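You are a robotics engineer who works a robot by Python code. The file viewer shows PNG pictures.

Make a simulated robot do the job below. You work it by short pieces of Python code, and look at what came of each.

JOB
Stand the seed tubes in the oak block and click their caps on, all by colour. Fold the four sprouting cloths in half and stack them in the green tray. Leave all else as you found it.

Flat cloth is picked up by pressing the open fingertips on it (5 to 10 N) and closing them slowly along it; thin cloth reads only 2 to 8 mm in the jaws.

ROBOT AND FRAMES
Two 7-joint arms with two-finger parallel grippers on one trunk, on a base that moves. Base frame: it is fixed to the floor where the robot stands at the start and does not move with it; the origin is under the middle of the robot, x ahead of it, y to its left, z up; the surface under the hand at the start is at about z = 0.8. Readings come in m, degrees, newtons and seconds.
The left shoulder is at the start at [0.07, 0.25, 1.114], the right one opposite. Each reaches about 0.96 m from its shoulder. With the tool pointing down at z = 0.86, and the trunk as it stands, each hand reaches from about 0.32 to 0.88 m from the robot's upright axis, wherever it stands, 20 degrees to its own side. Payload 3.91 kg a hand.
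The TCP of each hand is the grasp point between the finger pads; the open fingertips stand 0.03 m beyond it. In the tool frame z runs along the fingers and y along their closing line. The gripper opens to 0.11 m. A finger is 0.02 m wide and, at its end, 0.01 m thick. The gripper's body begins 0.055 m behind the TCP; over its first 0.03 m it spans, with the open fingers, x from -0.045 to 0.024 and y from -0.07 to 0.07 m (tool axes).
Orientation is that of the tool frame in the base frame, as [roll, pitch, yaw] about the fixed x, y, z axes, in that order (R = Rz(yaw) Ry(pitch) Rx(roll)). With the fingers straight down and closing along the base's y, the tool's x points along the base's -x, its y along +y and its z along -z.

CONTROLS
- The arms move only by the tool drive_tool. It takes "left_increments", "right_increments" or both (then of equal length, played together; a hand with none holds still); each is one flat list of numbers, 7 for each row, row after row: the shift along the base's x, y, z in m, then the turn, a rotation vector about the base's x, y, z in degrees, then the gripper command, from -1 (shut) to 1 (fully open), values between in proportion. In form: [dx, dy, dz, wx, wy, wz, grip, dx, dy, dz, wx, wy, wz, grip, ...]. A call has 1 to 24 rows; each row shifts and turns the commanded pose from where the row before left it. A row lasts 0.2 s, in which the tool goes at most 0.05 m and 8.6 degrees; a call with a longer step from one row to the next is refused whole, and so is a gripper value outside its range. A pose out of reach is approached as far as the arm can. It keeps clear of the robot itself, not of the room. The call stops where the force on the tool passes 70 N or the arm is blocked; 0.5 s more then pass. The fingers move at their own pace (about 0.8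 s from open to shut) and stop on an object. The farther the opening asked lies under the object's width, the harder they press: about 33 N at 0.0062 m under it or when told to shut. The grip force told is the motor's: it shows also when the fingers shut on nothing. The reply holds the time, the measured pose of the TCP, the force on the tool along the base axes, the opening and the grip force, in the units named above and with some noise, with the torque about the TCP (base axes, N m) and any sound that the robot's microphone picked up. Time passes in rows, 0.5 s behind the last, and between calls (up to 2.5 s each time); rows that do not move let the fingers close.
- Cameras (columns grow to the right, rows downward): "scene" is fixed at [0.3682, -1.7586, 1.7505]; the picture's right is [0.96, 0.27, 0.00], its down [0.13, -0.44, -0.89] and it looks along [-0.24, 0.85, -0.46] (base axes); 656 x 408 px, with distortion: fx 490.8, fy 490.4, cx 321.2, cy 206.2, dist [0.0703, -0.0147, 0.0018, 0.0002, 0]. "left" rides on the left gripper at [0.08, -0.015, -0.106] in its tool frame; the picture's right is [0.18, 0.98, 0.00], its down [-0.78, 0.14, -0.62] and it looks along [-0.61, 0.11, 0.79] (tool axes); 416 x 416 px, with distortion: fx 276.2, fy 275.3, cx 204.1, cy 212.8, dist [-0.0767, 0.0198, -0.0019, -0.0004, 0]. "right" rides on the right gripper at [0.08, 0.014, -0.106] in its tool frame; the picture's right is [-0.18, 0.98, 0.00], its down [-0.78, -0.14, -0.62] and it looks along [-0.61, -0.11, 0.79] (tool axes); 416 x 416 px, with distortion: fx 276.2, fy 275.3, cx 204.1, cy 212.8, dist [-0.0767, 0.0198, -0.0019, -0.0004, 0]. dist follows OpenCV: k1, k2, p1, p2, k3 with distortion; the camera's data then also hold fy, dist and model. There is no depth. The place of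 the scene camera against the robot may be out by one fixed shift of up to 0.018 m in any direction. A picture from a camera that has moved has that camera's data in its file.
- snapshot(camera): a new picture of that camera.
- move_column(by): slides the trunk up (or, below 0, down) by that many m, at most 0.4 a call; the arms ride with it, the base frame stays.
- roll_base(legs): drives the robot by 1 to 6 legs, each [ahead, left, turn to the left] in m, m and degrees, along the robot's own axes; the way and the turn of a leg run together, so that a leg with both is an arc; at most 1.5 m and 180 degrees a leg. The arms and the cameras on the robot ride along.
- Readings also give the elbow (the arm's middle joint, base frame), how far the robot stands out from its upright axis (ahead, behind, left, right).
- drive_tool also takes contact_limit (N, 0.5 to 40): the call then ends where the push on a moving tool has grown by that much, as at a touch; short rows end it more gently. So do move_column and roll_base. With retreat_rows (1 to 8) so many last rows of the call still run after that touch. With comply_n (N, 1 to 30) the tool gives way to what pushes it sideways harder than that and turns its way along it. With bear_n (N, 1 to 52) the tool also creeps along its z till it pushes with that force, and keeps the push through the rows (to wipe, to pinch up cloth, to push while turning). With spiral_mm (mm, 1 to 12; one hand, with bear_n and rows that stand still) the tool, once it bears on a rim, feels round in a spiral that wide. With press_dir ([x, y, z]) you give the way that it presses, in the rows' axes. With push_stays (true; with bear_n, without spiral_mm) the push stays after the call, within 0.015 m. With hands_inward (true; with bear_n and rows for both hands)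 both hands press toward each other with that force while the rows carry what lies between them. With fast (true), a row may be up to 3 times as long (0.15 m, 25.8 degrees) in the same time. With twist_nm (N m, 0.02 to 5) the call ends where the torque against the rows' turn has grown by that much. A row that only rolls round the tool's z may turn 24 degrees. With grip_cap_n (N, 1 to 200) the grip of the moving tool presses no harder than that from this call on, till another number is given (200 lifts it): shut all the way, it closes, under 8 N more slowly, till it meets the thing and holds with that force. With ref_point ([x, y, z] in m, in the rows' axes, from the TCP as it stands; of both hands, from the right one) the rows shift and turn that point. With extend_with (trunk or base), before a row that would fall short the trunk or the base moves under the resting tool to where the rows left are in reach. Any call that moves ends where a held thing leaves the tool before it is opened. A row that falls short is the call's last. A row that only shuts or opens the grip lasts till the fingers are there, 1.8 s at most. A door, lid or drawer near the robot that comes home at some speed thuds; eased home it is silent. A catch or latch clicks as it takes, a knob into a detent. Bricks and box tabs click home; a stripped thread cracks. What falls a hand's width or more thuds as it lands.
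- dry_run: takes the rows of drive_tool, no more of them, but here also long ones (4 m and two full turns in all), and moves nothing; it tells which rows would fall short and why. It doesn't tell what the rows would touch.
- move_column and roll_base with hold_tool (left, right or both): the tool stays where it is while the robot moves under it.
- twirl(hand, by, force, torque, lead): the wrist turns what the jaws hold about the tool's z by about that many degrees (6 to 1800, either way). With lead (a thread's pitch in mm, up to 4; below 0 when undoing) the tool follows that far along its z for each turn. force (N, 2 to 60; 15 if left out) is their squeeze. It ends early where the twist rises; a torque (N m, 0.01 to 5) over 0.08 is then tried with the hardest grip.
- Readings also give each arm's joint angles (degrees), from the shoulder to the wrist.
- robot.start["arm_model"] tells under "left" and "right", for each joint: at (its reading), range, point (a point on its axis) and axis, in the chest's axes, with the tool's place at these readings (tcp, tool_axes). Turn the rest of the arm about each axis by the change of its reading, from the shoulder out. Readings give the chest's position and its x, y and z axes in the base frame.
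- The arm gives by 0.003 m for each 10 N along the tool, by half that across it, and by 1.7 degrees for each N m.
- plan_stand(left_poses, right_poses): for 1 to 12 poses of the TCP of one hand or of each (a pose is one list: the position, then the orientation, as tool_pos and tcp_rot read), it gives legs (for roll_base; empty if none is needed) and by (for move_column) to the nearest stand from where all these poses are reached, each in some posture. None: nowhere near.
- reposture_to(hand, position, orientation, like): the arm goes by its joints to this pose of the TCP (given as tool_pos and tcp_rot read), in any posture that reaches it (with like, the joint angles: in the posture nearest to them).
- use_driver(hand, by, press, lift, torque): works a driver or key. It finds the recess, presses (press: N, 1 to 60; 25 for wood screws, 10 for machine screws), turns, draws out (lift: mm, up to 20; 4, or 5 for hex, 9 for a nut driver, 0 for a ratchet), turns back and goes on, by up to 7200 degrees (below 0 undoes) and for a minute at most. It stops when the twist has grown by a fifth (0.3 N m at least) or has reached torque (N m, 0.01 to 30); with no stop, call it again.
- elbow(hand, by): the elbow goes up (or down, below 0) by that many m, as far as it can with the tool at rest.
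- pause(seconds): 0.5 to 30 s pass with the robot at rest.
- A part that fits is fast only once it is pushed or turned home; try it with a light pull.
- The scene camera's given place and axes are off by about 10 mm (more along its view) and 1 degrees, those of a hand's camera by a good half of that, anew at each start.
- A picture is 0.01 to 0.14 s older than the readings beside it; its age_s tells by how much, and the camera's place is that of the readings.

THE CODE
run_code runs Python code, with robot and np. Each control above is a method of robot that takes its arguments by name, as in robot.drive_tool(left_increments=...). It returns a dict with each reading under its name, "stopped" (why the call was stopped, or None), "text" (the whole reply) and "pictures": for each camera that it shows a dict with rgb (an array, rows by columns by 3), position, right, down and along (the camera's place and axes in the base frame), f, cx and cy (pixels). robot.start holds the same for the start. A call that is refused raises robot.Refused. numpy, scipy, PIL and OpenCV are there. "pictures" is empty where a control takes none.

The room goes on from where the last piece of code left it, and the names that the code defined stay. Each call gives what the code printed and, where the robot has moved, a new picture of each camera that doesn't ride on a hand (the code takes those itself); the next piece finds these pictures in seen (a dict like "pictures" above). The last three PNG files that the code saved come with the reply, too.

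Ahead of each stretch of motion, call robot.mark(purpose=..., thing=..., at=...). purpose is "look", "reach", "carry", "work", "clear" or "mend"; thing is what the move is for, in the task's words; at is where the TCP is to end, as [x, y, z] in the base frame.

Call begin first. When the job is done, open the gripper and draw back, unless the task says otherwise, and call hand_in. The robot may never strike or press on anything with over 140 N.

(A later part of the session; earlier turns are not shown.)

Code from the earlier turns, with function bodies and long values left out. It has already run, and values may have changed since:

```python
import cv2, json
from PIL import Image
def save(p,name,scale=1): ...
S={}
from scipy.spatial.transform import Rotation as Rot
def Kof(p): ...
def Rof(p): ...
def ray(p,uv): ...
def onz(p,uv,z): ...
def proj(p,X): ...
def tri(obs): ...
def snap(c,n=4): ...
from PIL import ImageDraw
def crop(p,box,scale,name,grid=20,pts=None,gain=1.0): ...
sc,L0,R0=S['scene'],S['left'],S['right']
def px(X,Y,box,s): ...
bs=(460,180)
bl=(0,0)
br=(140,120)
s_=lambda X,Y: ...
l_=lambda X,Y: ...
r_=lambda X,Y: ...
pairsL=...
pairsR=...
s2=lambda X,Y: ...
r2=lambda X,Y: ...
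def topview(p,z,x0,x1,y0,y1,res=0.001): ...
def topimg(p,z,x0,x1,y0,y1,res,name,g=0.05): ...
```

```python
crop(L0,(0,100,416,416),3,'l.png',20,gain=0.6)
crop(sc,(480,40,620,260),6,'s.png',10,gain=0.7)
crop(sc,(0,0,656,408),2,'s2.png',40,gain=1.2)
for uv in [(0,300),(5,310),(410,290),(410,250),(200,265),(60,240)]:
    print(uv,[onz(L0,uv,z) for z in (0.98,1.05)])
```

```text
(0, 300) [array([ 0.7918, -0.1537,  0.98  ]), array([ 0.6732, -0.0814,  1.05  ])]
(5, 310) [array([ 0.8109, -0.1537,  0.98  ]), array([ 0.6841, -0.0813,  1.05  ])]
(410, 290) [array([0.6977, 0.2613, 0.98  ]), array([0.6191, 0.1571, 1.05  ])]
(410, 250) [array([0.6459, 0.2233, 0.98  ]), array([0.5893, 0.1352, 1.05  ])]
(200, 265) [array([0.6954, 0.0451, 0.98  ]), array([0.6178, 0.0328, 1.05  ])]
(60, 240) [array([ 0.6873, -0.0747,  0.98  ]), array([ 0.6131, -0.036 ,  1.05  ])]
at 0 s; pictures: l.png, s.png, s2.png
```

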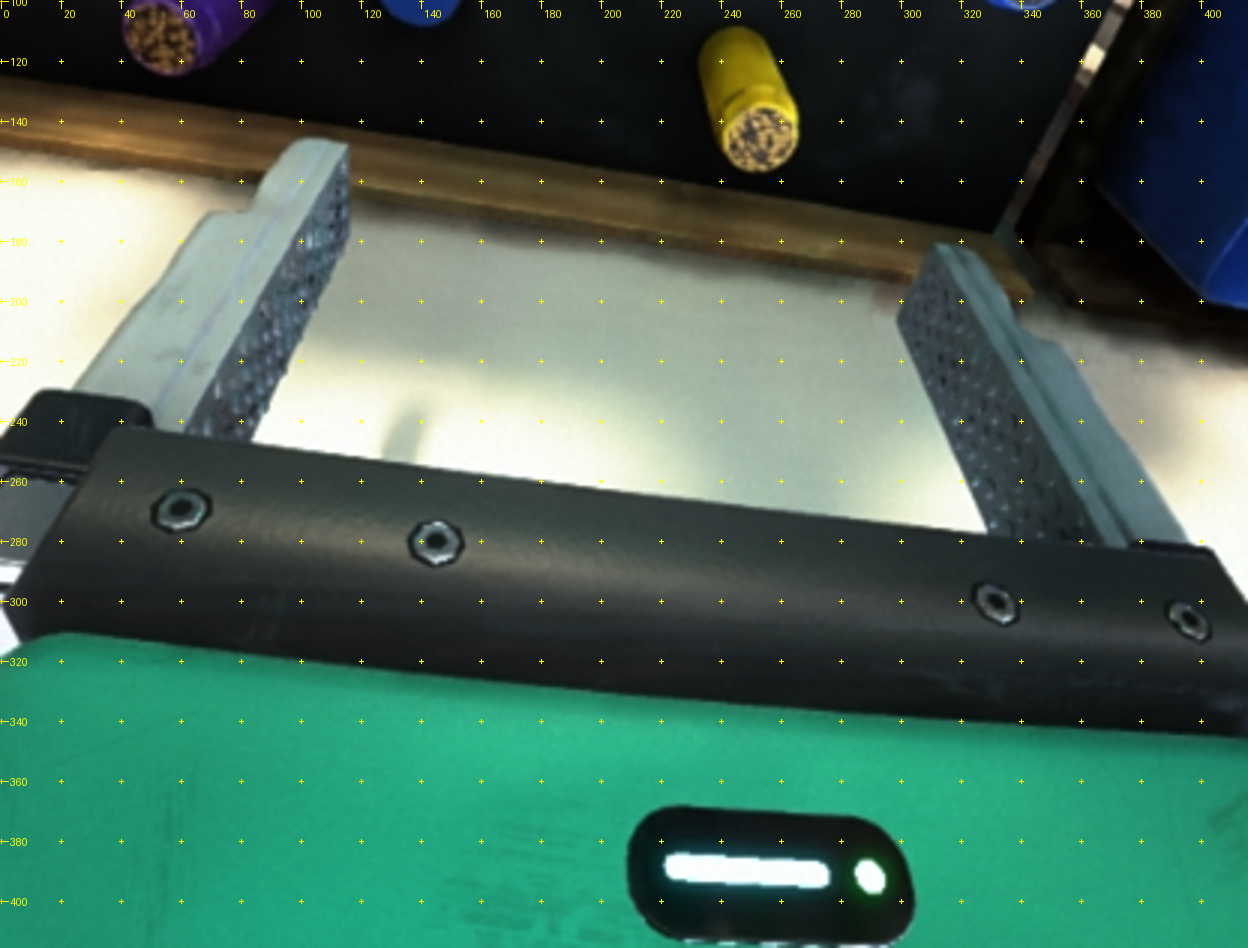

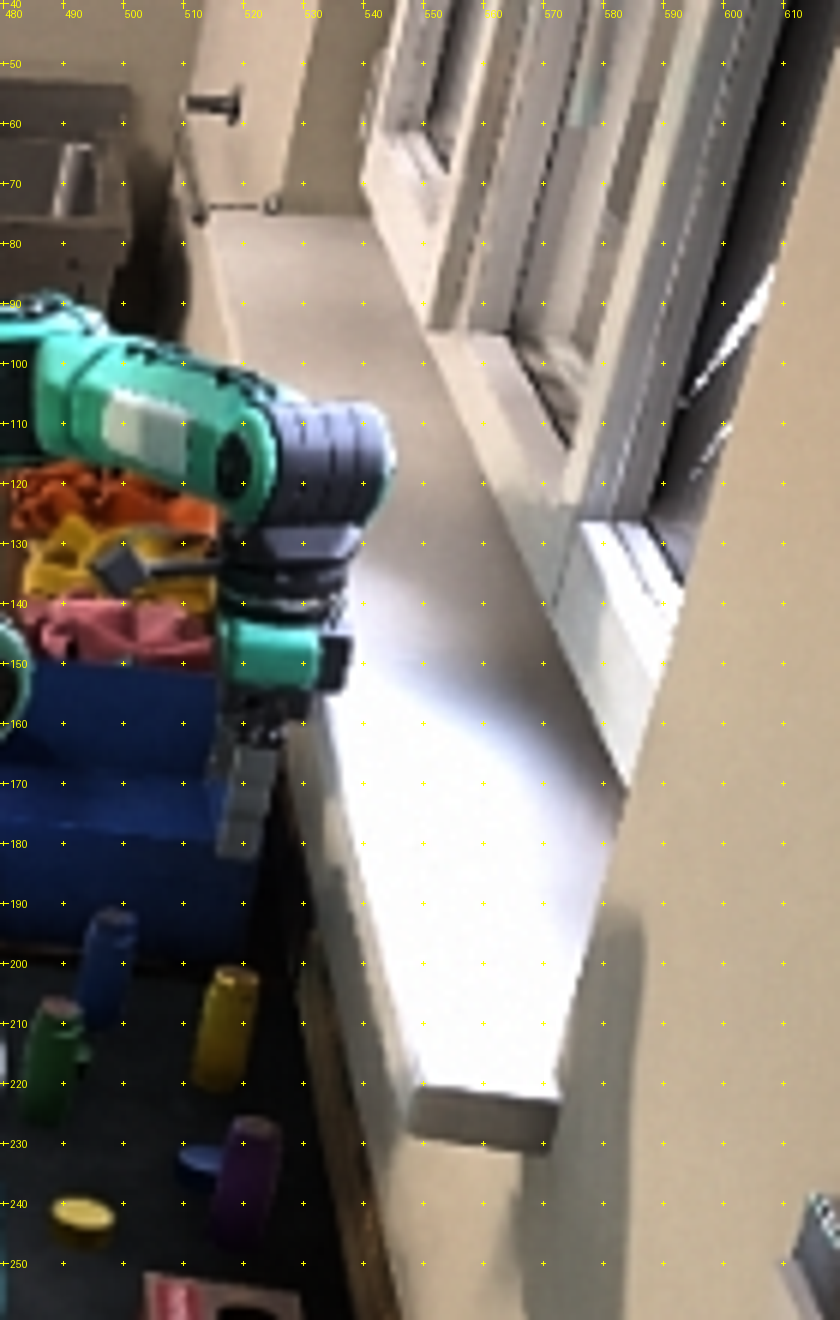

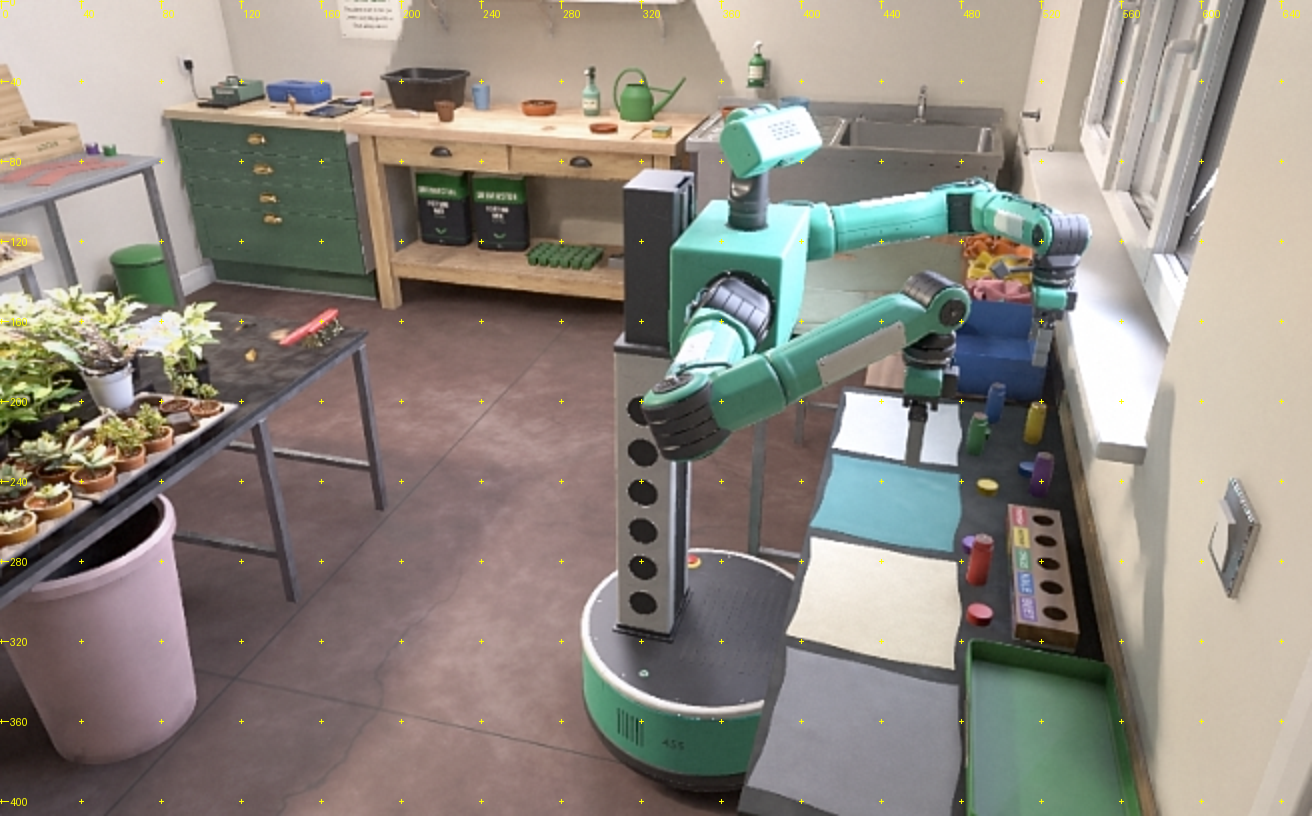

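```python
from scipy.spatial.transform import Slerp
RD=np.diag([-1.,1,-1])
def Rt(tilt=0,yaw=0,roll=0):
    return Rot.from_euler('z',yaw,degrees=True)*Rot.from_euler('x',roll,degrees=True)*Rot.from_euler('y',-tilt,degrees=True)*Rot.from_matrix(RD)
last=dict(robot.start)
GR={'left':1.0,'right':1.0}
def g_of(w): return float(np.clip(w/0.055-1,-1,1))
def pose(h,r=None):
    r=r or last
    return np.array(r[h+'_tool_pos'],float),Rot.from_euler('xyz',r[h+'_tcp_rot'],degrees=True)
def show(r,hs=('left','right')):
    print('t',r.get('time_s'),'stopped:',r['stopped'])
    for h in hs:
        p,R=pose(h,r); e=(R*Rot.from_matrix(RD).inv()).as_euler('yxz',degrees=True)
        print(' ',h,p,'tilt %.1f roll %.1f yaw %.1f'%(-e[0],e[1],e[2]),'F',r[h+'_force'],'T',r[h+'_torque'],'w',r[h+'_width'],'gf',r[h+'_finger_force'])
    for k in r:
        if k not in robot.start and k!='taken': print('  ',k,':',r[k])
def sample(h,wps,vmax=0.04,wmax=7.0,blend=0.03,n=None,start=None,ease=True):
    """wps: list of (pos,Rot or None,grip or None). returns list of (pos,Rot,grip) per row, corners rounded"""
    p0,R0_=start if start is not None else pose(h)
    P=[p0];Rs=[R0_];G=[GR[h]]
    for w in wps:
        P.append(np.array(w[0],float));Rs.append(w[1] if len(w)>1 and w[1] is not None else Rs[-1]);G.append(w[2] if len(w)>2 and w[2] is not None else G[-1])
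    P=np.array(P)
    seg=np.array([max(np.linalg.norm(P[i+1]-P[i])/vmax,np.degrees((Rs[i+1]*Rs[i].inv()).magnitude())/wmax,1e-3) for i in range(len(P)-1)])
    s=np.r_[0,np.cumsum(seg)];T=s[-1]
    if n is None: n=max(1,int(np.ceil(T+(1.5 if ease and T>1 else 0))))
    if ease and n>=3:
        v=np.ones(n);v[0]=v[-1]=0.45
        if n>=6: v[1]=v[-2]=0.85
    else: v=np.ones(n)
    u=np.cumsum(v)/v.sum()*T;u[-1]=T
    sl=Slerp(s,Rot.concatenate(Rs))
    def lin(t): return np.array([np.interp(t,s,P[:,k]) for k in range(3)])
    out=[]
    for t in u:
        p=lin(t)
        for i in range(1,len(P)-1):
            b=min(blend/vmax,seg[i-1]/2,seg[i]/2)
            if b>1e-6 and abs(t-s[i])<b:
                a=(t-s[i]+b)/(2*b);p=(1-a)**2*lin(s[i]-b)+2*a*(1-a)*P[i]+a*a*lin(s[i]+b)
        out.append((p,sl(min(t,T)),float(np.interp(t,s,G))))
    return out
def rows_of(h,smp,start=None):
    p,R=start if start is not None else pose(h);rows=[]
    for q,Q,g in smp:
        rows.append(list(q-p)+list((Q*R.inv()).as_rotvec(degrees=True))+[g]);p,R=q,Q
    return rows
def flat(rows): return [float(x) for r in rows for x in r]
def drive(left=None,right=None,quiet=False,**kw):
    global last
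    a={}
    if left is not None: a['left_increments']=flat(left)
    if right is not None: a['right_increments']=flat(right)
    r=robot.drive_tool(**a,**kw);last=r
    if left is not None: GR['left']=left[-1][6]
    if right is not None: GR['right']=right[-1][6]
    if not quiet: show(r,[h for h,x in(('left',left),('right',right)) if x is not None])
    return r
def go(h,wps,vmax=0.04,wmax=7.0,blend=0.03,n=None,dry=False,hold=0,**kw):
    rows=rows_of(h,sample(h,wps,vmax,wmax,blend,n))
    rows+= [[0]*6+[rows[-1][6]]]*hold
    if dry: return robot.dry_run(**{h+'_increments':flat(rows)})['text']
    return drive(**{h:rows},**kw)
OBS=[]
def look(h,n=4,tag=''):
    p=snap(h,n);p['tcp'],p['Rtool']=pose(h);p['hand']=h;p['tag']=tag;p['w']=last[h+'_width'];OBS.append(p);return p
L0['tcp'],L0['Rtool']=pose('left');R0['tcp'],R0['Rtool']=pose('right')
w=[((0.45,0.36,1.10),Rt(25),1.0)]
print(go('left',w,dry=True))
robot.mark(purpose='clear',thing='left hand out of the way of the seed tubes',at=[0.45,0.36,1.10])
r=go('left',w)
print(r['text'])
L1=look('left')
crop(L1,(0,0,416,416),3,'l.png',20)
```

```text
every row is in reach
t 3.5 stopped: None
  left [0.4489 0.3615 1.1006] tilt 25.0 roll 0.1 yaw 0.0 F [0.0, 0.2, 0.1] T [-0.03, 0.02, 0.0] w 0.11 gf 0.0
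   left joints allow a turn about the tool's z of : [220.0, -120.0]
time_s: 3.5
left_tool_pos: [0.4489, 0.3615, 1.1006]
left_tcp_rot: [179.9, 25.0, -180.0]
left_force: [0.0, 0.2, 0.1]
left_torque: [-0.03, 0.02, 0.0]
left_width: 0.11
left_finger_force: 0.0
left_joint angles: [103.7, 79.2, -74.0, 131.4, 91.5, -95.0, 51.9]
left_elbow: [0.1591, 0.6391, 1.141]
right_tool_pos: [0.3972, -0.4501, 1.0751]
right_tcp_rot: [179.7, -0.5, 179.8]
right_force: [0.2, -0.2, 0.0]
right_torque: [0.03, 0.03, 0.01]
right_width: 0.11
right_finger_force: 0.1
right_joint angles: [152.4, 85.2, -129.1, 121.5, -73.1, 107.4, -142.6]
right_elbow: [0.104, -0.6471, 1.151]
left joints allow a turn about the tool's z of: [220.0, -120.0]
trunk travel left (down, up): [-0.549, 0.391]
robot x, y, heading: [0.0002, 0.0014, 0.2]
stands out: [0.47, 0.29, 0.71, 0.72]
chest position: [0.0025, -0.0003, 1.1132]
chest axes: [[1.0, 0.0001, -0.0023], [-0.0001, 1.0, 0.0002], [0.0023, -0.0002, 1.0]]
at 3 s; pictures: scene, l.png
```

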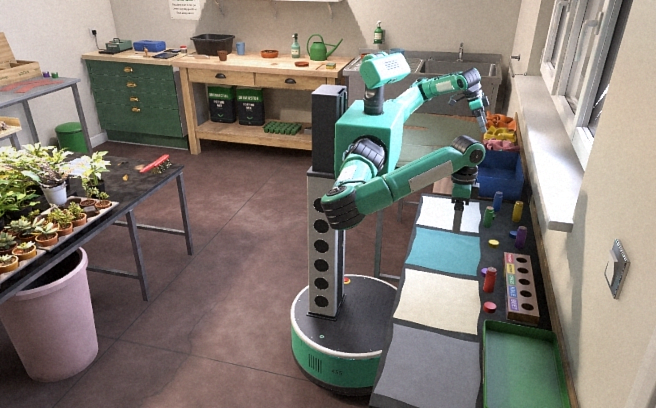

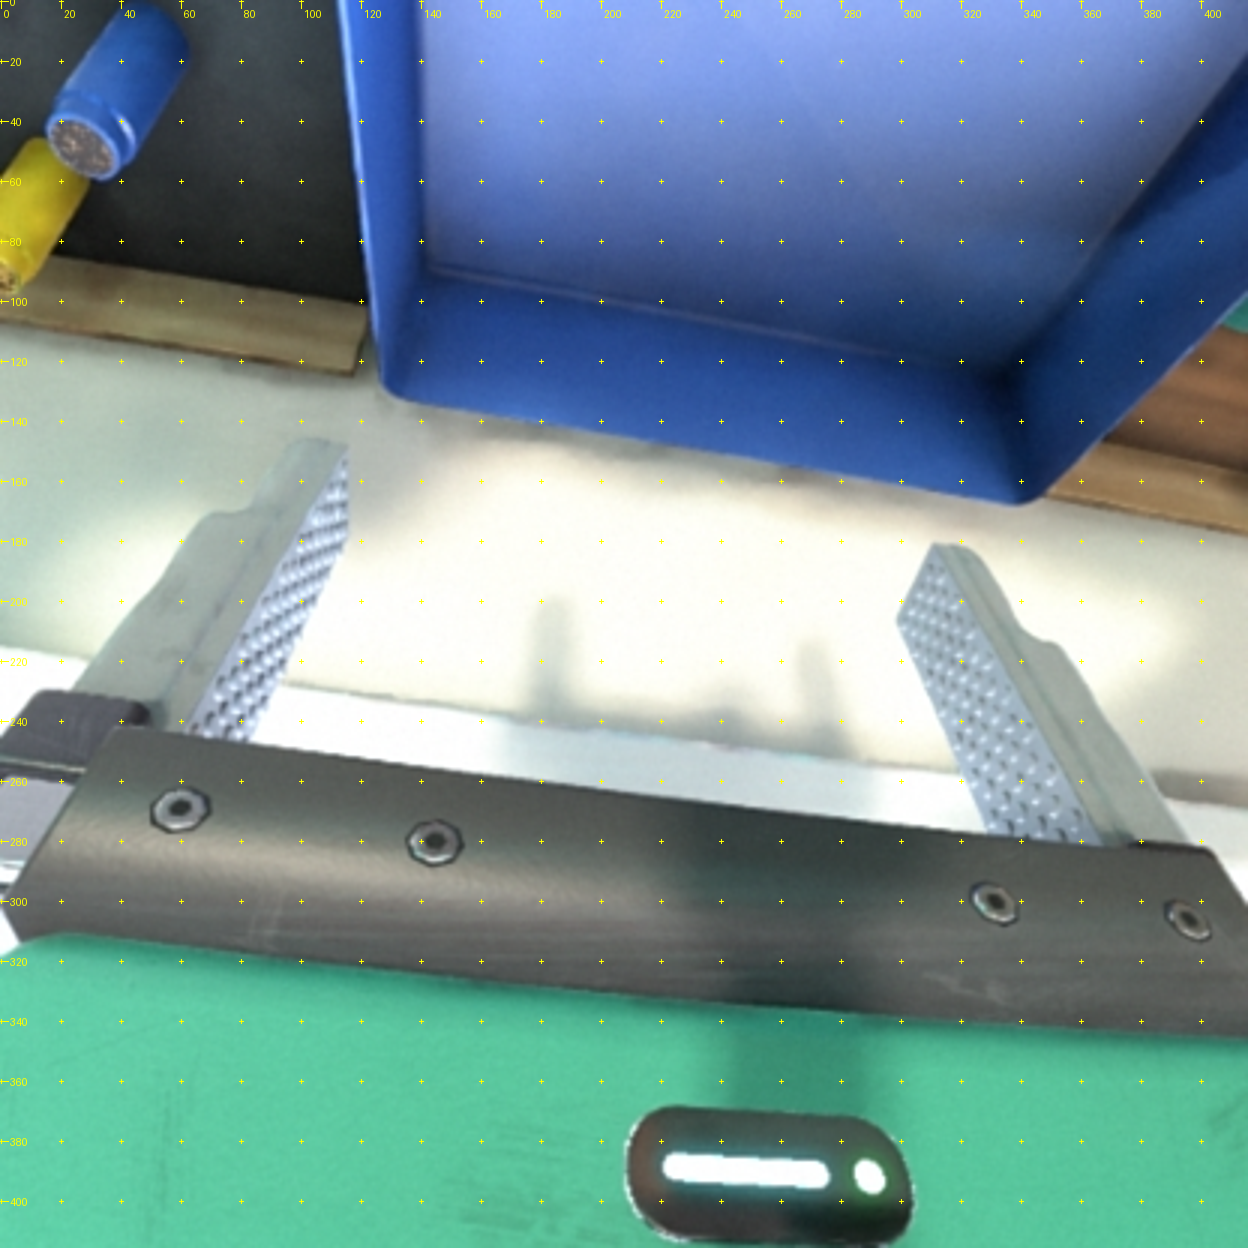

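```python
for z in (0.96,0.98,1.0,1.02,1.04):
    print(z, onz(L1,[(10,217),(130,232),(300,254)],z)[:,0], onz(sc,[(547,228.5)],z))
print('top', tri([(L0,l_(1037,269)),(L1,l_(84,148))]))
print('lipend',tri([(L0,(343,199)),(L1,l_(353,374))]))
# hand extents seen by the scene camera
for uv,y in [((545,117),0.02),((538,150),0.03),((537,135),0.03),((516,152),-0.03),((520,182),-0.03)]:
    d=ray(sc,uv)[0];t=(y-sc['position'][1])/d[1];print(uv,sc['position']+t*d)
print(proj(sc,[0.5914,0.0307-0.06,1.0375-0.03]))
```

```text
0.96 [0.8594 0.8508 0.8519] [ 0.6817 -0.2499  0.96  ]
0.98 [0.8075 0.7997 0.8007] [ 0.6738 -0.2881  0.98  ]
1.0 [0.7555 0.7487 0.7495] [ 0.6658 -0.3263  1.    ]
1.02 [0.7036 0.6976 0.6983] [ 0.6579 -0.3644  1.02  ]
1.04 [0.6517 0.6465 0.6471] [ 0.65   -0.4026  1.04  ]
top (array([0.5482, 0.1556, 0.875 ]), [array([-0.2, -1.3]), array([0.6, 1.1])])
lipend (array([0.6836, 0.2361, 0.8429]), [array([-0.2, -0.6]), array([0.1, 0.5])])
(545, 117) [0.6484 0.02   1.2401]
(538, 150) [0.6514 0.03   1.1181]
(537, 135) [0.6378 0.03   1.1721]
(516, 152) [ 0.5751 -0.03    1.1253]
(520, 182) [ 0.6073 -0.03    1.0154]
[514.7261 183.4359]
at 3 s; pictures: none, as the robot has not moved
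```

```python
TILT=20
RT=Rt(TILT); ZT=RT.apply([0,0,1.])
w=[((0.492,-0.409,0.945),RT,1.0)]
print(go('right',w,dry=True))
robot.mark(purpose='reach',thing='red seed tube',at=[0.517,-0.409,0.876])
r=go('right',w)
print(r['right_joint angles'],r['right_elbow'],r['chest position'])
R1=look('right',6)
crop(R1,(0,0,416,300),3,'r.png',20,gain=1.2)
```

```text
every row is in reach
t 5.6 stopped: None
  right [ 0.4911 -0.409   0.9462] tilt 20.0 roll 0.1 yaw -0.2 F [0.3, -0.5, 1.0] T [0.07, 0.07, 0.01] w 0.11 gf 0.0
   right joints allow a turn about the tool's z of : [300.0, -30.0]
[122.2, 82.0, -122.4, 125.7, -100.9, 72.6, -134.9] [0.137, -0.6439, 1.143] [0.0026, -0.0002, 1.1128]
at 6 s; pictures: scene, r.png
```

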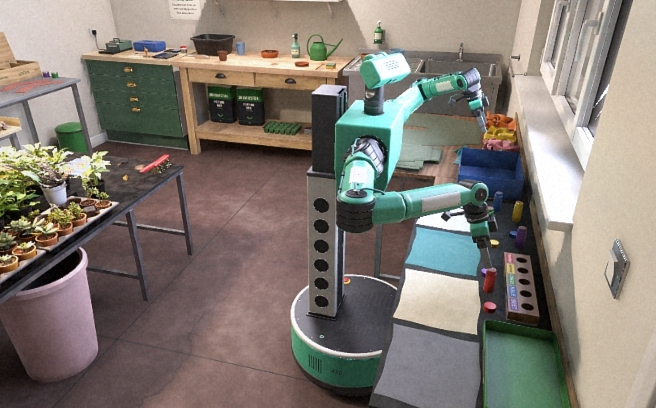

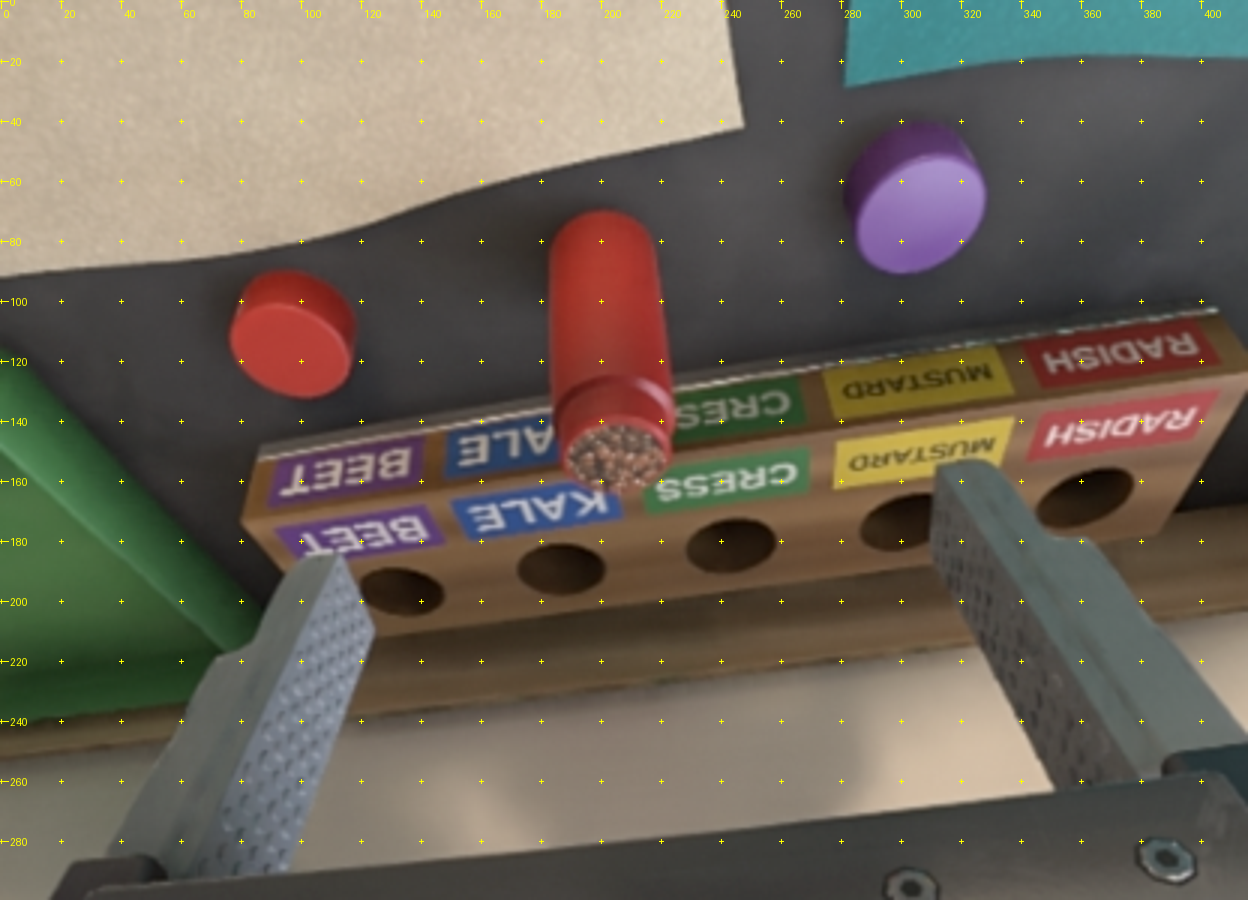

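```python
from scipy.ndimage import map_coordinates, gaussian_filter
from scipy.optimize import least_squares
def circ(c,r,n=72,ax=None):
    a=np.linspace(0,2*np.pi,n,endpoint=False)
    P=np.c_[r*np.cos(a),r*np.sin(a),np.zeros(n)]
    if ax is not None: P=ax.apply(P)
    return P+np.array(c)
def outline(p,circles):
    U=np.vstack([proj(p,circ(*c)) for c in circles])
    H=cv2.convexHull(U.astype(np.float32),returnPoints=False).ravel()
    return U[H]
def resample(H,step=1.5):
    H2=np.vstack([H,H[:1]]);s=np.r_[0,np.cumsum(np.linalg.norm(np.diff(H2,axis=0),axis=1))]
    t=np.arange(0,s[-1],step);Q=np.c_[np.interp(t,s,H2[:,0]),np.interp(t,s,H2[:,1])]
    T=np.roll(Q,-1,0)-np.roll(Q,1,0);N=np.c_[T[:,1],-T[:,0]];N/=np.linalg.norm(N,axis=1,keepdims=True)
    if np.mean(np.sum(N*(Q-Q.mean(0)),1))<0:N=-N
    return Q,N
def edges(p,H,w=3,thr=6,mask=None):
    Q,N=resample(H);t=np.arange(-w-1,w+1.01,0.25)
    X=Q[:,None,:]+t[None,:,None]*N[:,None,:]
    im=p['rgb'].astype(float)
    V=np.stack([map_coordinates(im[...,k],[X[...,1],X[...,0]],order=1,mode='nearest') for k in range(3)],-1)
    G=np.linalg.norm(gaussian_filter(V,(0.7,2.0,0),order=(0,1,0),mode='nearest'),axis=-1)*4
    G=G*np.exp(-0.5*(t/(1.5*w))**2)
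    G[:,:4]=0;G[:,-4:]=0
    i=G.argmax(1);g=G.max(1)
    E=Q+t[i][:,None]*N
    ok=(g>thr)&(i>4)&(i<len(t)-5)&(E[:,0]>1)&(E[:,0]<im.shape[1]-2)&(E[:,1]>1)&(E[:,1]<im.shape[0]-2)
    if mask is not None: ok&=mask(E)
    return E[ok]
def sdist(H,E):
    A=H;B=np.roll(H,-1,0);D=B-A;N=np.c_[D[:,1],-D[:,0]];L=np.linalg.norm(N,axis=1);k=L>1e-6;A=A[k];N=N[k]/L[k,None]
    if np.mean(np.sum(N*(A-H.mean(0)),1))<0:N=-N
    return np.max(np.einsum('ijk,jk->ij',E[:,None,:]-A[None],N),1)
def fit(ps,model,x0,ws=(6,3,2),masks=None,prior=None):
    x=np.array(x0,float);masks=masks or [None]*len(ps)
    for w in ws:
        Es=[edges(p,outline(p,model(x)),w,mask=m) for p,m in zip(ps,masks)]
        f=lambda x:np.concatenate([sdist(outline(p,model(x)),E) for p,E in zip(ps,Es)]+([prior(x)] if prior else []))
        s=least_squares(f,x,loss='cauchy',f_scale=0.5,x_scale=0.001,diff_step=None,method='trf');x=s.x
    return x,float(np.median(np.abs(s.fun))),Es
def overlay(p,Hs,box,scale,name,gain=1.2,Es=None):
    im=crop(p,box,scale,name,20,gain=gain);d=ImageDraw.Draw(im)
    for H in Hs:
        Q=(np.vstack([H,H[:1]])-np.array(box[:2])+.5)*scale
        d.line([tuple(q) for q in Q],fill=(0,255,255),width=1)
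    if Es is not None:
        for E in Es:
            for q in (E-np.array(box[:2])+.5)*scale: d.ellipse([q[0]-1,q[1]-1,q[0]+1,q[1]+1],fill=(255,255,255))
    im.save(name)
Hs0=[];Hs1=[]
for n,c in {'h_blue':(0.6224,-0.4437,0.8329),'h_grn':(0.6233,-0.3813,0.8324)}.items():
    X,e=tri([(R0,pairsR[n][1]),(R1,l_(*{'h_blue':(561,569),'h_grn':(731,545)}[n]))]);print(n,X,e)
    m=lambda x:[(x[:3],x[3])]
    x,e,_=fit([R0,R1],m,list(X)+[0.0155]);print('  ',x,e);Hs0.append(outline(R0,m(x)));Hs1.append(outline(R1,m(x)))
for n,uv in {'red_cap':(291,350),'pur_cap':(921,214)}.items():
    X,e=tri([(R0,pairsR[n][1]),(R1,l_(*uv))]);print(n,X,e)
    m=lambda x:[(x[:3],x[3]),(x[:3]-[0,0,x[4]],x[3])]
    x,e,_=fit([R0,R1],m,list(X)+[0.0175,0.014]);print('  ',x,e);Hs0.append(outline(R0,m(x)));Hs1.append(outline(R1,m(x)))
X,e=tri([(R0,pairsR['red_top'][1]),(R1,l_(617,457))]);print('redtop',X,e)
m=lambda x:[(x[:3],x[3]-0.0015),(x[:3]-[0,0,0.014],x[3]),(x[:3]-[0,0,x[4]],x[3])]
x,e,_=fit([R0,R1],m,list(X)+[0.0145,0.078]);print('  ',x,e);Hs0.append(outline(R0,m(x)));Hs1.append(outline(R1,m(x)))
for n,uv in {'blk_c1':(241,523),'cl_teal':(845,87),'cl_cream':(744,127)}.items():
    print(n,*tri([(R0,pairsR[n][1]),(R1,l_(*uv))]))
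overlay(R1,Hs1,(60,20,400,220),4,'r.png');overlay(R0,Hs0,(150,125,340,250),6,'r0.png')
```

```text
h_blue [ 0.6184 -0.4443  0.8321] [array([0.4, 0.2]), array([-0.7, -0.3])]
   [ 0.6177 -0.4436  0.8338  0.0159] 0.25960077385557556
h_grn [ 0.6174 -0.3821  0.8341] [array([0.6, 0.1]), array([-0.9, -0.2])]
   [ 0.6155 -0.3817  0.8369  0.0158] 0.2635259780092577
red_cap [ 0.5217 -0.5038  0.8095] [array([0.2, 0.4]), array([-0.5, -0.6])]
   [ 0.5224 -0.5035  0.8104  0.0172  0.015 ] 0.04655702423258501
pur_cap [ 0.5055 -0.3275  0.8278] [array([ 0.4, -0.2]), array([-0.9,  0.4])]
   [ 0.5047 -0.3277  0.8302  0.0155  0.0153] 0.22470014889570625
redtop [ 0.5193 -0.4095  0.8791] [array([0.4, 0.2]), array([-0.9, -0.4])]
   [ 0.5229 -0.4089  0.8708  0.0156  0.0746] 0.28631707598776324
blk_c1 [ 0.5683 -0.5431  0.8303] [array([0.2, 0.3]), array([-0.5, -0.4])]
cl_teal [ 0.4732 -0.3474  0.8245] [array([ 0.7, -0. ]), array([-1.4,  0.1])]
cl_cream [ 0.4906 -0.3661  0.7982] [array([0.3, 0.3]), array([-0.7, -0.6])]
at 6 s; pictures: r.png, r0.png
```

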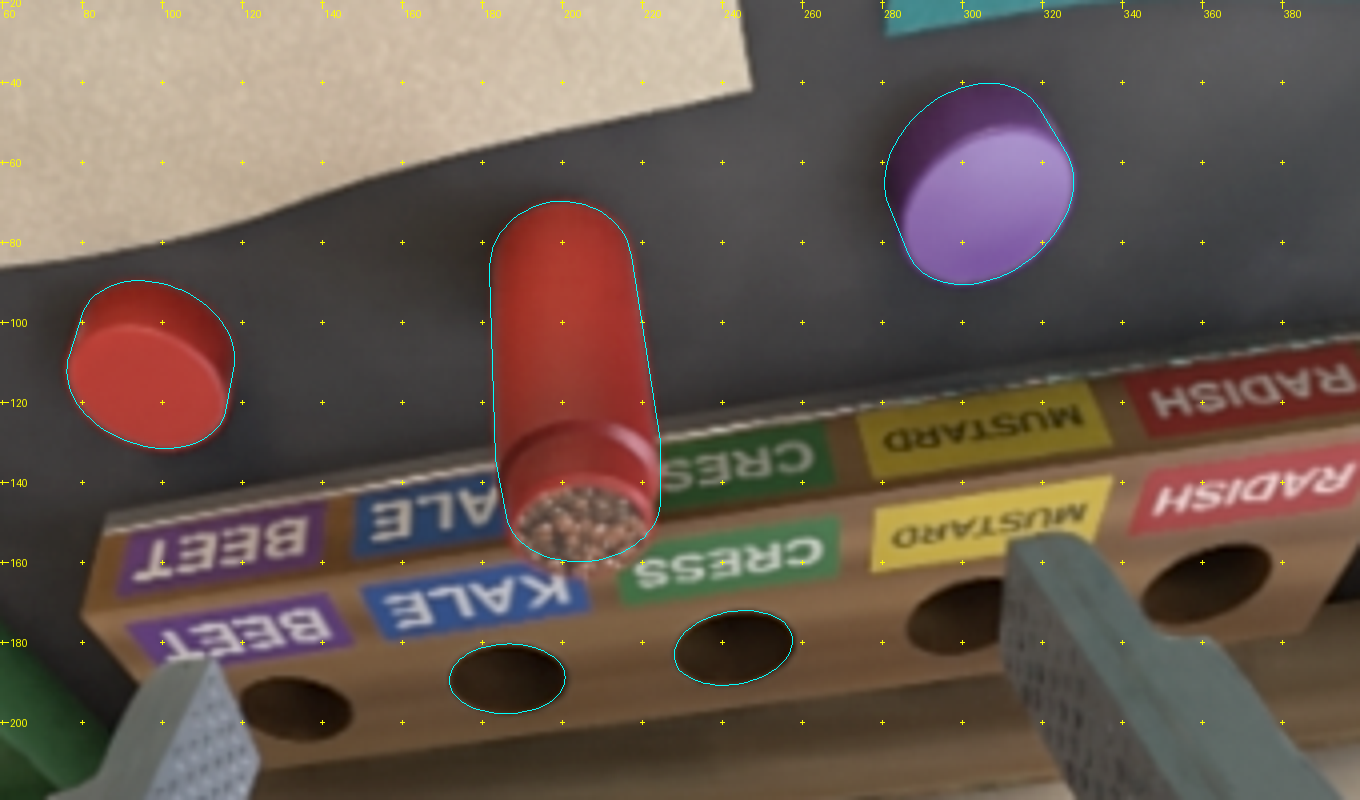

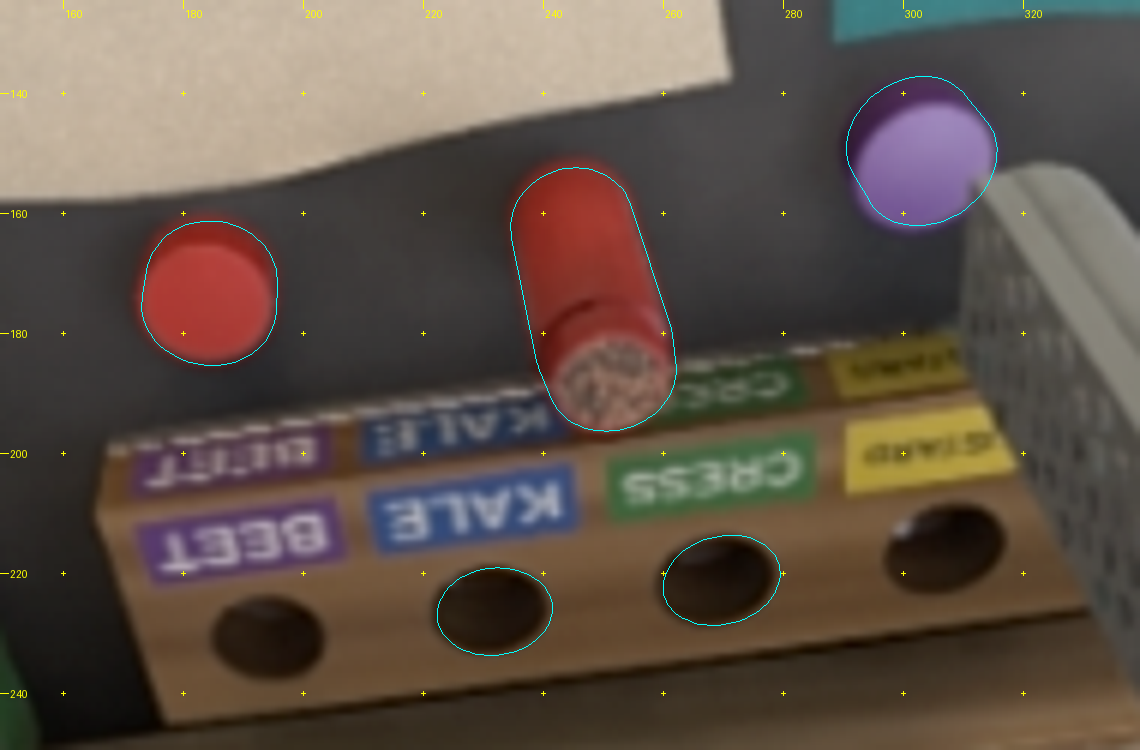

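```python
def toolpts(p,X): return p['tcp']+p['Rtool'].apply(np.array(X,float))
tips=[[0.01,-0.055,0.03],[-0.01,-0.055,0.03],[0.01,0.055,0.03],[-0.01,0.055,0.03]]
for p in (R0,R1,L0,L1):
    print(p['Rtool'].inv().apply(p['position']-p['tcp']), (p['Rtool'].inv().as_matrix()@Rof(p)).T.ravel())
    print(proj(p,toolpts(p,tips)))
pts=proj(R1,toolpts(R1,tips))
a=crop(R1,(70,170,150,300),8,'a.png',10,pts=pts,gain=1.2);b=crop(R1,(295,140,375,270),8,'b.png',10,pts=pts,gain=1.2)
im=Image.new('RGB',(1280,1040));im.paste(a,(0,0));im.paste(b,(640,0));im.save('r.png')
pts=proj(L1,toolpts(L1,tips))
a=crop(L0,(55,135,135,265),8,'a.png',10,pts=pts,gain=1.);b=crop(L0,(285,165,365,295),8,'a.png',10,pts=pts,gain=1.)
im=Image.new('RGB',(1280,1040));im.paste(a,(0,0));im.paste(b,(640,0));im.save('l.png')
import os;os.remove('a.png');os.remove('b.png')
```

```text
[ 0.0799  0.0144 -0.1053] [-0.1783  0.9839 -0.0006 -0.7748 -0.1408 -0.6164 -0.6067 -0.1095  0.7875]
[[106.4598 178.729 ]
 [119.02   206.2191]
 [302.8105 146.8918]
 [301.6545 178.7888]]
[ 0.08    0.0144 -0.1054] [-0.1778  0.9841 -0.0002 -0.7746 -0.1402 -0.6167 -0.6069 -0.1096  0.7873]
[[106.5796 178.7508]
 [119.1081 206.2141]
 [302.7983 147.0492]
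 [301.6244 178.9066]]
[ 0.0793 -0.015  -0.1062] [ 0.1775  0.9841 -0.0008 -0.7749  0.1393 -0.6165 -0.6066  0.11    0.7874]
[[106.5545 145.4572]
 [107.646  177.3972]
 [302.2962 177.1141]
 [289.7888 204.6228]]
[ 0.0793 -0.0148 -0.1059] [ 0.1777  0.9841  0.0011 -0.7748  0.1406 -0.6164 -0.6066  0.1087  0.7874]
[[106.5737 145.6217]
 [107.6601 177.6029]
 [302.7317 177.5402]
 [290.1563 205.0829]]
at 6 s; pictures: r.png, l.png
```

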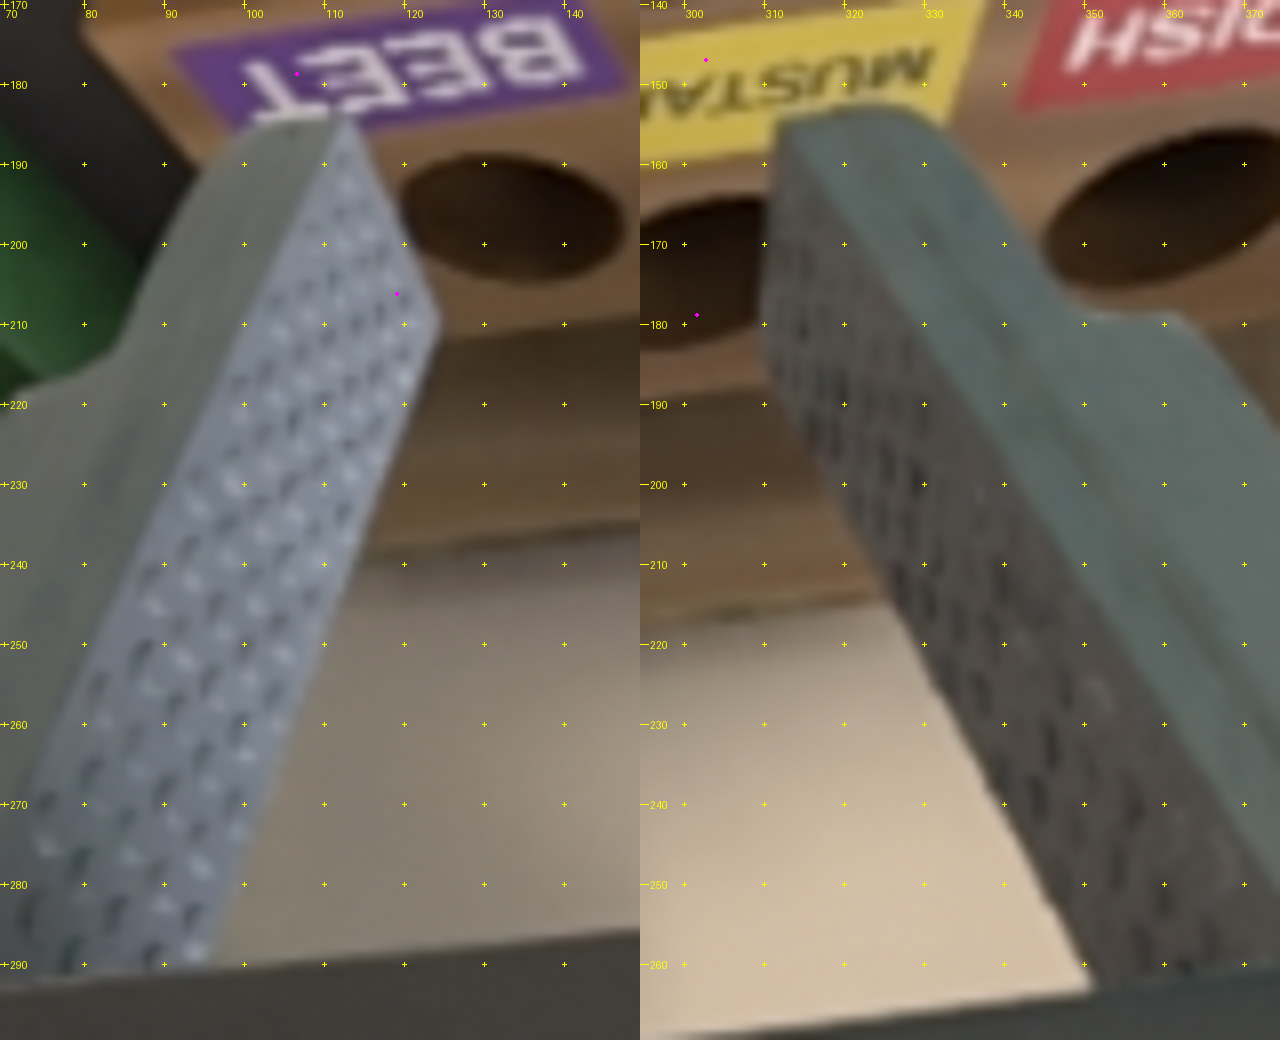

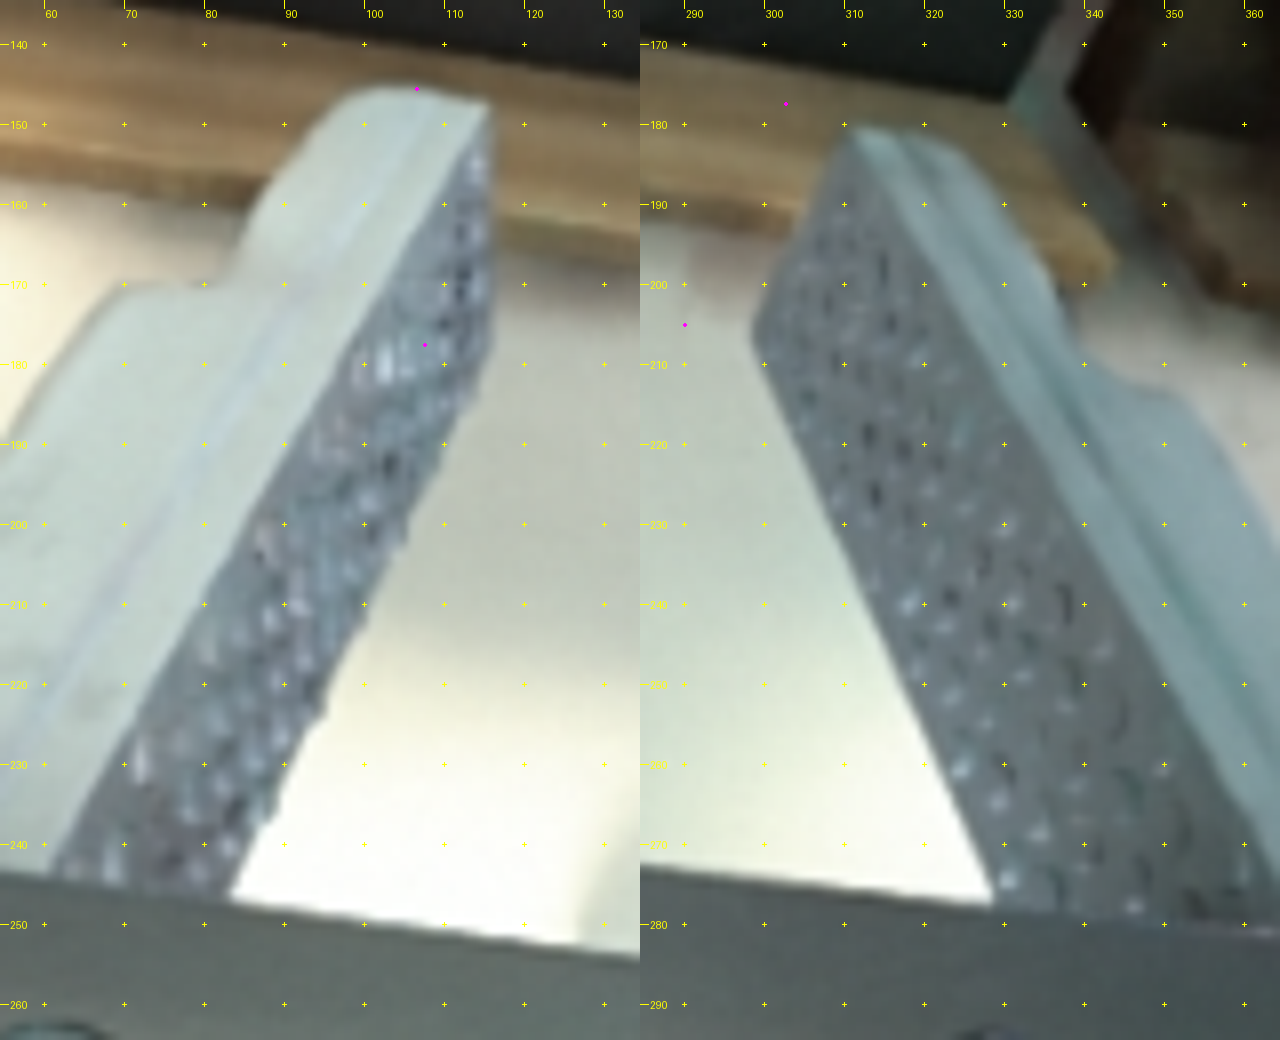

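```python
for p,h in((L0,'left'),(R0,'right')): p['hand']=h
sc['hand']='scene'
FING={'right':{'c':[(112.7,183.7),(124.6,209.6),(311.6,154.6),(309.3,182.6)],'e':[(72.6,268.3),(94.9,290.1),(374.5,255),(351.6,263.3)],'v':R1},
      'left':{'c':[(115.8,147.3),(116.5,177),(311.1,180.4),(298.4,206.6)],'e':[(60.8,243.9),(83.1,246.9),(364.5,275.1),(328.8,277.6)],'v':L0}}
VIEWS={'sc':sc,'L0':L0,'L1':L1,'R0':R0,'R1':R1}
PO={}  # point -> {view:(uv,sigma)}
def addobs(n,v,uv,s=0.5): PO.setdefault(n,{})[v]=(np.array(uv,float),s)
for k,(a,b) in pairsL.items(): addobs(k,'sc',a,.5);addobs(k,'L0',b,1.0 if k not in('yel_cap','grn_top') else 3)
for k,(a,b) in pairsR.items(): addobs(k,'sc',a,.5);addobs(k,'R0',b,.5)
addobs('blue_top','L1',l_(84,148),1.);addobs('lipend','L0',(343,199),1);addobs('lipend','L1',l_(353,374),1)
addobs('h_red','sc',s_(492,642));addobs('red_top','R1',l_(617,457),1)
for n,uv in {'blk_c1':(241,523),'cl_teal':(845,87),'cl_cream':(744,127)}.items(): addobs(n,'R1',l_(*uv),.6)
def centre_px(p,uv,z,kind,mask=None):
    X=onz(p,uv,z)
    m={'hole':lambda x:[((x[0],x[1],z),x[2])],'cap':lambda x:[((x[0],x[1],z),x[2]),((x[0],x[1],z-0.015),x[2])]}[kind]
    x,e,_=fit([p],m,[X[0],X[1],0.016 if kind=='hole' else 0.017],ws=(3,2),masks=[mask]);return proj(p,[x[0],x[1],z]),x,e
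for v,d in {'R0':{k:pairsR[k][1] for k in('h_pur','h_blue','h_grn','h_yel','red_cap','pur_cap')},
            'R1':{'h_pur':(133.5,196.5),'h_blue':l_(561,569),'h_grn':l_(731,545),'h_red':l_(1086,497),'red_cap':l_(291,350),'pur_cap':l_(921,214)},
            'sc':{k:PO[k]['sc'][0] for k in('h_pur','h_blue','h_grn','h_yel','h_red')}}.items():
    for k,uv in d.items():
        c,x,e=centre_px(VIEWS[v],uv,0.833 if k[0]=='h' else 0.813,'hole' if k[0]=='h' else 'cap');print(v,k,c-uv,x,round(e,2));addobs(k,v,c,0.3)
CAL={'right':np.zeros(6),'left':np.zeros(6),'scene':np.zeros(6)}
def corr(p,c=None,e=None):
    c=CAL[p['hand']] if c is None else c
    q=dict(p);R=Rof(p);pos=np.array(p['position'])+R@c[:3];R=R@Rot.from_rotvec(c[3:]).as_matrix()
    if e is not None: pos=pos+e[:3];R=Rot.from_rotvec(e[3:]).as_matrix()@R
    q['position']=pos;q['right'],q['down'],q['along']=R.T;return q
SAMEZ=[['h_pur','h_blue','h_grn','h_yel','h_red','blk_c1','blk_c2'],['red_cap','pur_cap','yel_cap','blue_cap'],['red_top','blue_top','yel_top','pur_top','grn_top'],['cl_teal','cl_cream']]
def BA(extra=None,verbose=True):
    names=[n for n in PO if len(PO[n])>=2];hv=[v for v in VIEWS if v!='sc']
    X0=np.array([tri([(corr(VIEWS[v]),o[0]) for v,o in PO[n].items()])[0] for n in names])
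    def un(x):
        return {'right':x[:6],'left':x[6:12],'scene':x[12:18]},x[18:20],dict(zip(hv,x[20:20+6*len(hv)].reshape(-1,6))),dict(zip(names,x[20+6*len(hv):].reshape(-1,3)))
    def f(x,rep=False):
        C,fg,E,X=un(x);r=[]
        for h in('right','left'): r+=[C[h][:3]/0.004,C[h][3:]/0.008]
        r+=[C['scene'][:3]/0.01,C['scene'][3:]/0.015,[(fg[0]-0.01)/0.0007,(fg[1]-0.03)/0.0007]]
        for v in hv: r+=[E[v][:3]/(0.001 if v[0]=='R' else 0.003),E[v][3:]/(0.002 if v[0]=='R' else 0.005)]
        for h,F in FING.items():
            q=corr(F['v'],C[h]);T=np.array([[s*fg[0],t*0.055,fg[1]] for t in(-1,1) for s in(1,-1)])
            a=proj(q,toolpts(q,T));r.append(((a-F['c'])/0.7).ravel())
            b=proj(q,toolpts(q,T-[0,0,0.045]));b2=proj(q,toolpts(q,T-[0,0,0.06]));d=b2-b;d/=np.linalg.norm(d,axis=1,keepdims=True)
            ee=np.array(F['e'])-b;r.append((ee[:,0]*d[:,1]-ee[:,1]*d[:,0])/0.8)
            if rep: print(h,r[-2]*.7,r[-1]*.8)
        for v,p in VIEWS.items():
            ns=[n for n in names if v in PO[n]]
            if not ns: continue
            q=corr(p,C[p['hand']],E.get(v));U=proj(q,[X[n] for n in ns]).reshape(-1,2)
            d=U-np.array([PO[n][v][0] for n in ns]);r.append((d/np.array([PO[n][v][1] for n in ns])[:,None]).ravel())
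            if rep: print(v,'rms %.2f'%np.sqrt((d**2).mean()),E.get(v))
        for g in SAMEZ:
            z=np.array([X[n][2] for n in g if n in X]);r.append((z-z.mean())/0.0005)
        if extra: r.append(extra(X))
        return np.concatenate(r)
    x0=np.r_[CAL['right'],CAL['left'],CAL['scene'],0.01,0.03,np.zeros(6*len(hv)),X0.ravel()]
    s=least_squares(f,x0,loss='soft_l1',x_scale=0.001)
    C,fg,E,X=un(s.x)
    if verbose: f(s.x,True);print(C,fg)
    CAL.update(C);return X,E
X,E=BA()
for n in X: print(n,X[n])
```

```text
R0 h_pur [0.2136 0.3723] [ 0.6164 -0.5068  0.0159] 0.08
R0 h_blue [-0.0863  0.2237] [ 0.6175 -0.445   0.0158] 0.0
R0 h_grn [-0.0836  0.2718] [ 0.6185 -0.383   0.0161] 0.02
R0 h_yel [0.1844 0.3845] [ 0.6196 -0.3204  0.016 ] 0.03
R0 red_cap [-0.0559  0.2996] [ 0.5196 -0.5035  0.0169] 0.03
R0 pur_cap [-0.3432  0.1591] [ 0.5137 -0.324   0.0167] 0.02
R1 h_pur [-0.1205  0.6463] [ 0.6173 -0.5047  0.0158] 0.22
R1 h_blue [0.1812 0.4887] [ 0.6189 -0.4435  0.016 ] 0.01
R1 h_grn [0.0196 0.7232] [ 0.6206 -0.3811  0.0162] 0.24
R1 h_red [-0.5008  0.8789] [ 0.6242 -0.2542  0.0165] 0.23
R1 red_cap [0.0666 0.751 ] [ 0.5208 -0.5022  0.017 ] 0.02
R1 pur_cap [-0.2229  0.5916] [ 0.5156 -0.3217  0.0173] 0.19
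sc h_pur [0.0344 0.0421] [ 0.626  -0.5019  0.016 ] 0.01
sc h_blue [-0.0373  0.026 ] [ 0.626  -0.4392  0.0161] 0.0
sc h_grn [0.1189 0.0162] [ 0.6269 -0.3772  0.0159] 0.01
sc h_yel [0.0117 0.0426] [ 0.6272 -0.314   0.0159] 0.01
sc h_red [0.1394 0.0143] [ 0.6278 -0.2525  0.016 ] 0.05
right [ 0.4622 -0.0594 -0.1204 -0.3312 -0.2478 -0.0839 -0.0515  1.5183] [-0.0177  0.2112 -0.9357  0.6717]
left [ 0.3141  0.1579 -0.2039  0.4741 -0.0678 -0.0121  0.0485 -0.6234] [ 0.3302 -0.0619  0.3221 -0.623 ]
sc rms 0.18 None
L0 rms 0.29 [ 0.0011  0.0008  0.0004  0.0015 -0.0011 -0.0022]
L1 rms 0.14 [ 0.001   0.0001  0.0003 -0.0002 -0.0006  0.0006]
R0 rms 0.11 [ 0.0002  0.0003 -0.0002  0.0009 -0.0002  0.    ]
R1 rms 0.09 [-0.0005 -0.0004  0.0001 -0.0025  0.0002  0.0005]
{'right': array([-0.0038, -0.0044,  0.0008, -0.0098, -0.0003, -0.0103]), 'left': array([-0.0055, -0.0017,  0.0003, -0.005 ,  0.0025, -0.0067]), 'scene': array([ 0.0022,  0.0021, -0.0003, -0.0029, -0.007 , -0.0025])} [0.0094 0.0298]
blue_top [0.551  0.1504 0.8769]
yel_top [0.6219 0.0819 0.8769]
pur_top [ 0.6222 -0.1195  0.877 ]
grn_top [0.5159 0.0056 0.877 ]
yel_cap [ 0.5369 -0.1361  0.8123]
blue_cap [ 0.6096 -0.0484  0.8123]
red_top [ 0.5177 -0.4136  0.8769]
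red_cap [ 0.5196 -0.5072  0.8123]
pur_cap [ 0.5118 -0.3285  0.8124]
h_pur [ 0.6173 -0.5098  0.8318]
h_blue [ 0.6171 -0.448   0.832 ]
h_grn [ 0.6176 -0.386   0.8319]
h_yel [ 0.6175 -0.3236  0.832 ]
blk_c1 [ 0.5659 -0.546   0.832 ]
blk_c2 [ 0.6456 -0.5463  0.832 ]
cl_teal [ 0.4827 -0.3468  0.7982]
cl_cream [ 0.4884 -0.3717  0.798 ]
lipend [0.6854 0.2316 0.8452]
h_red [ 0.618  -0.2613  0.832 ]
at 6 s; pictures: none, as the robot has not moved
```

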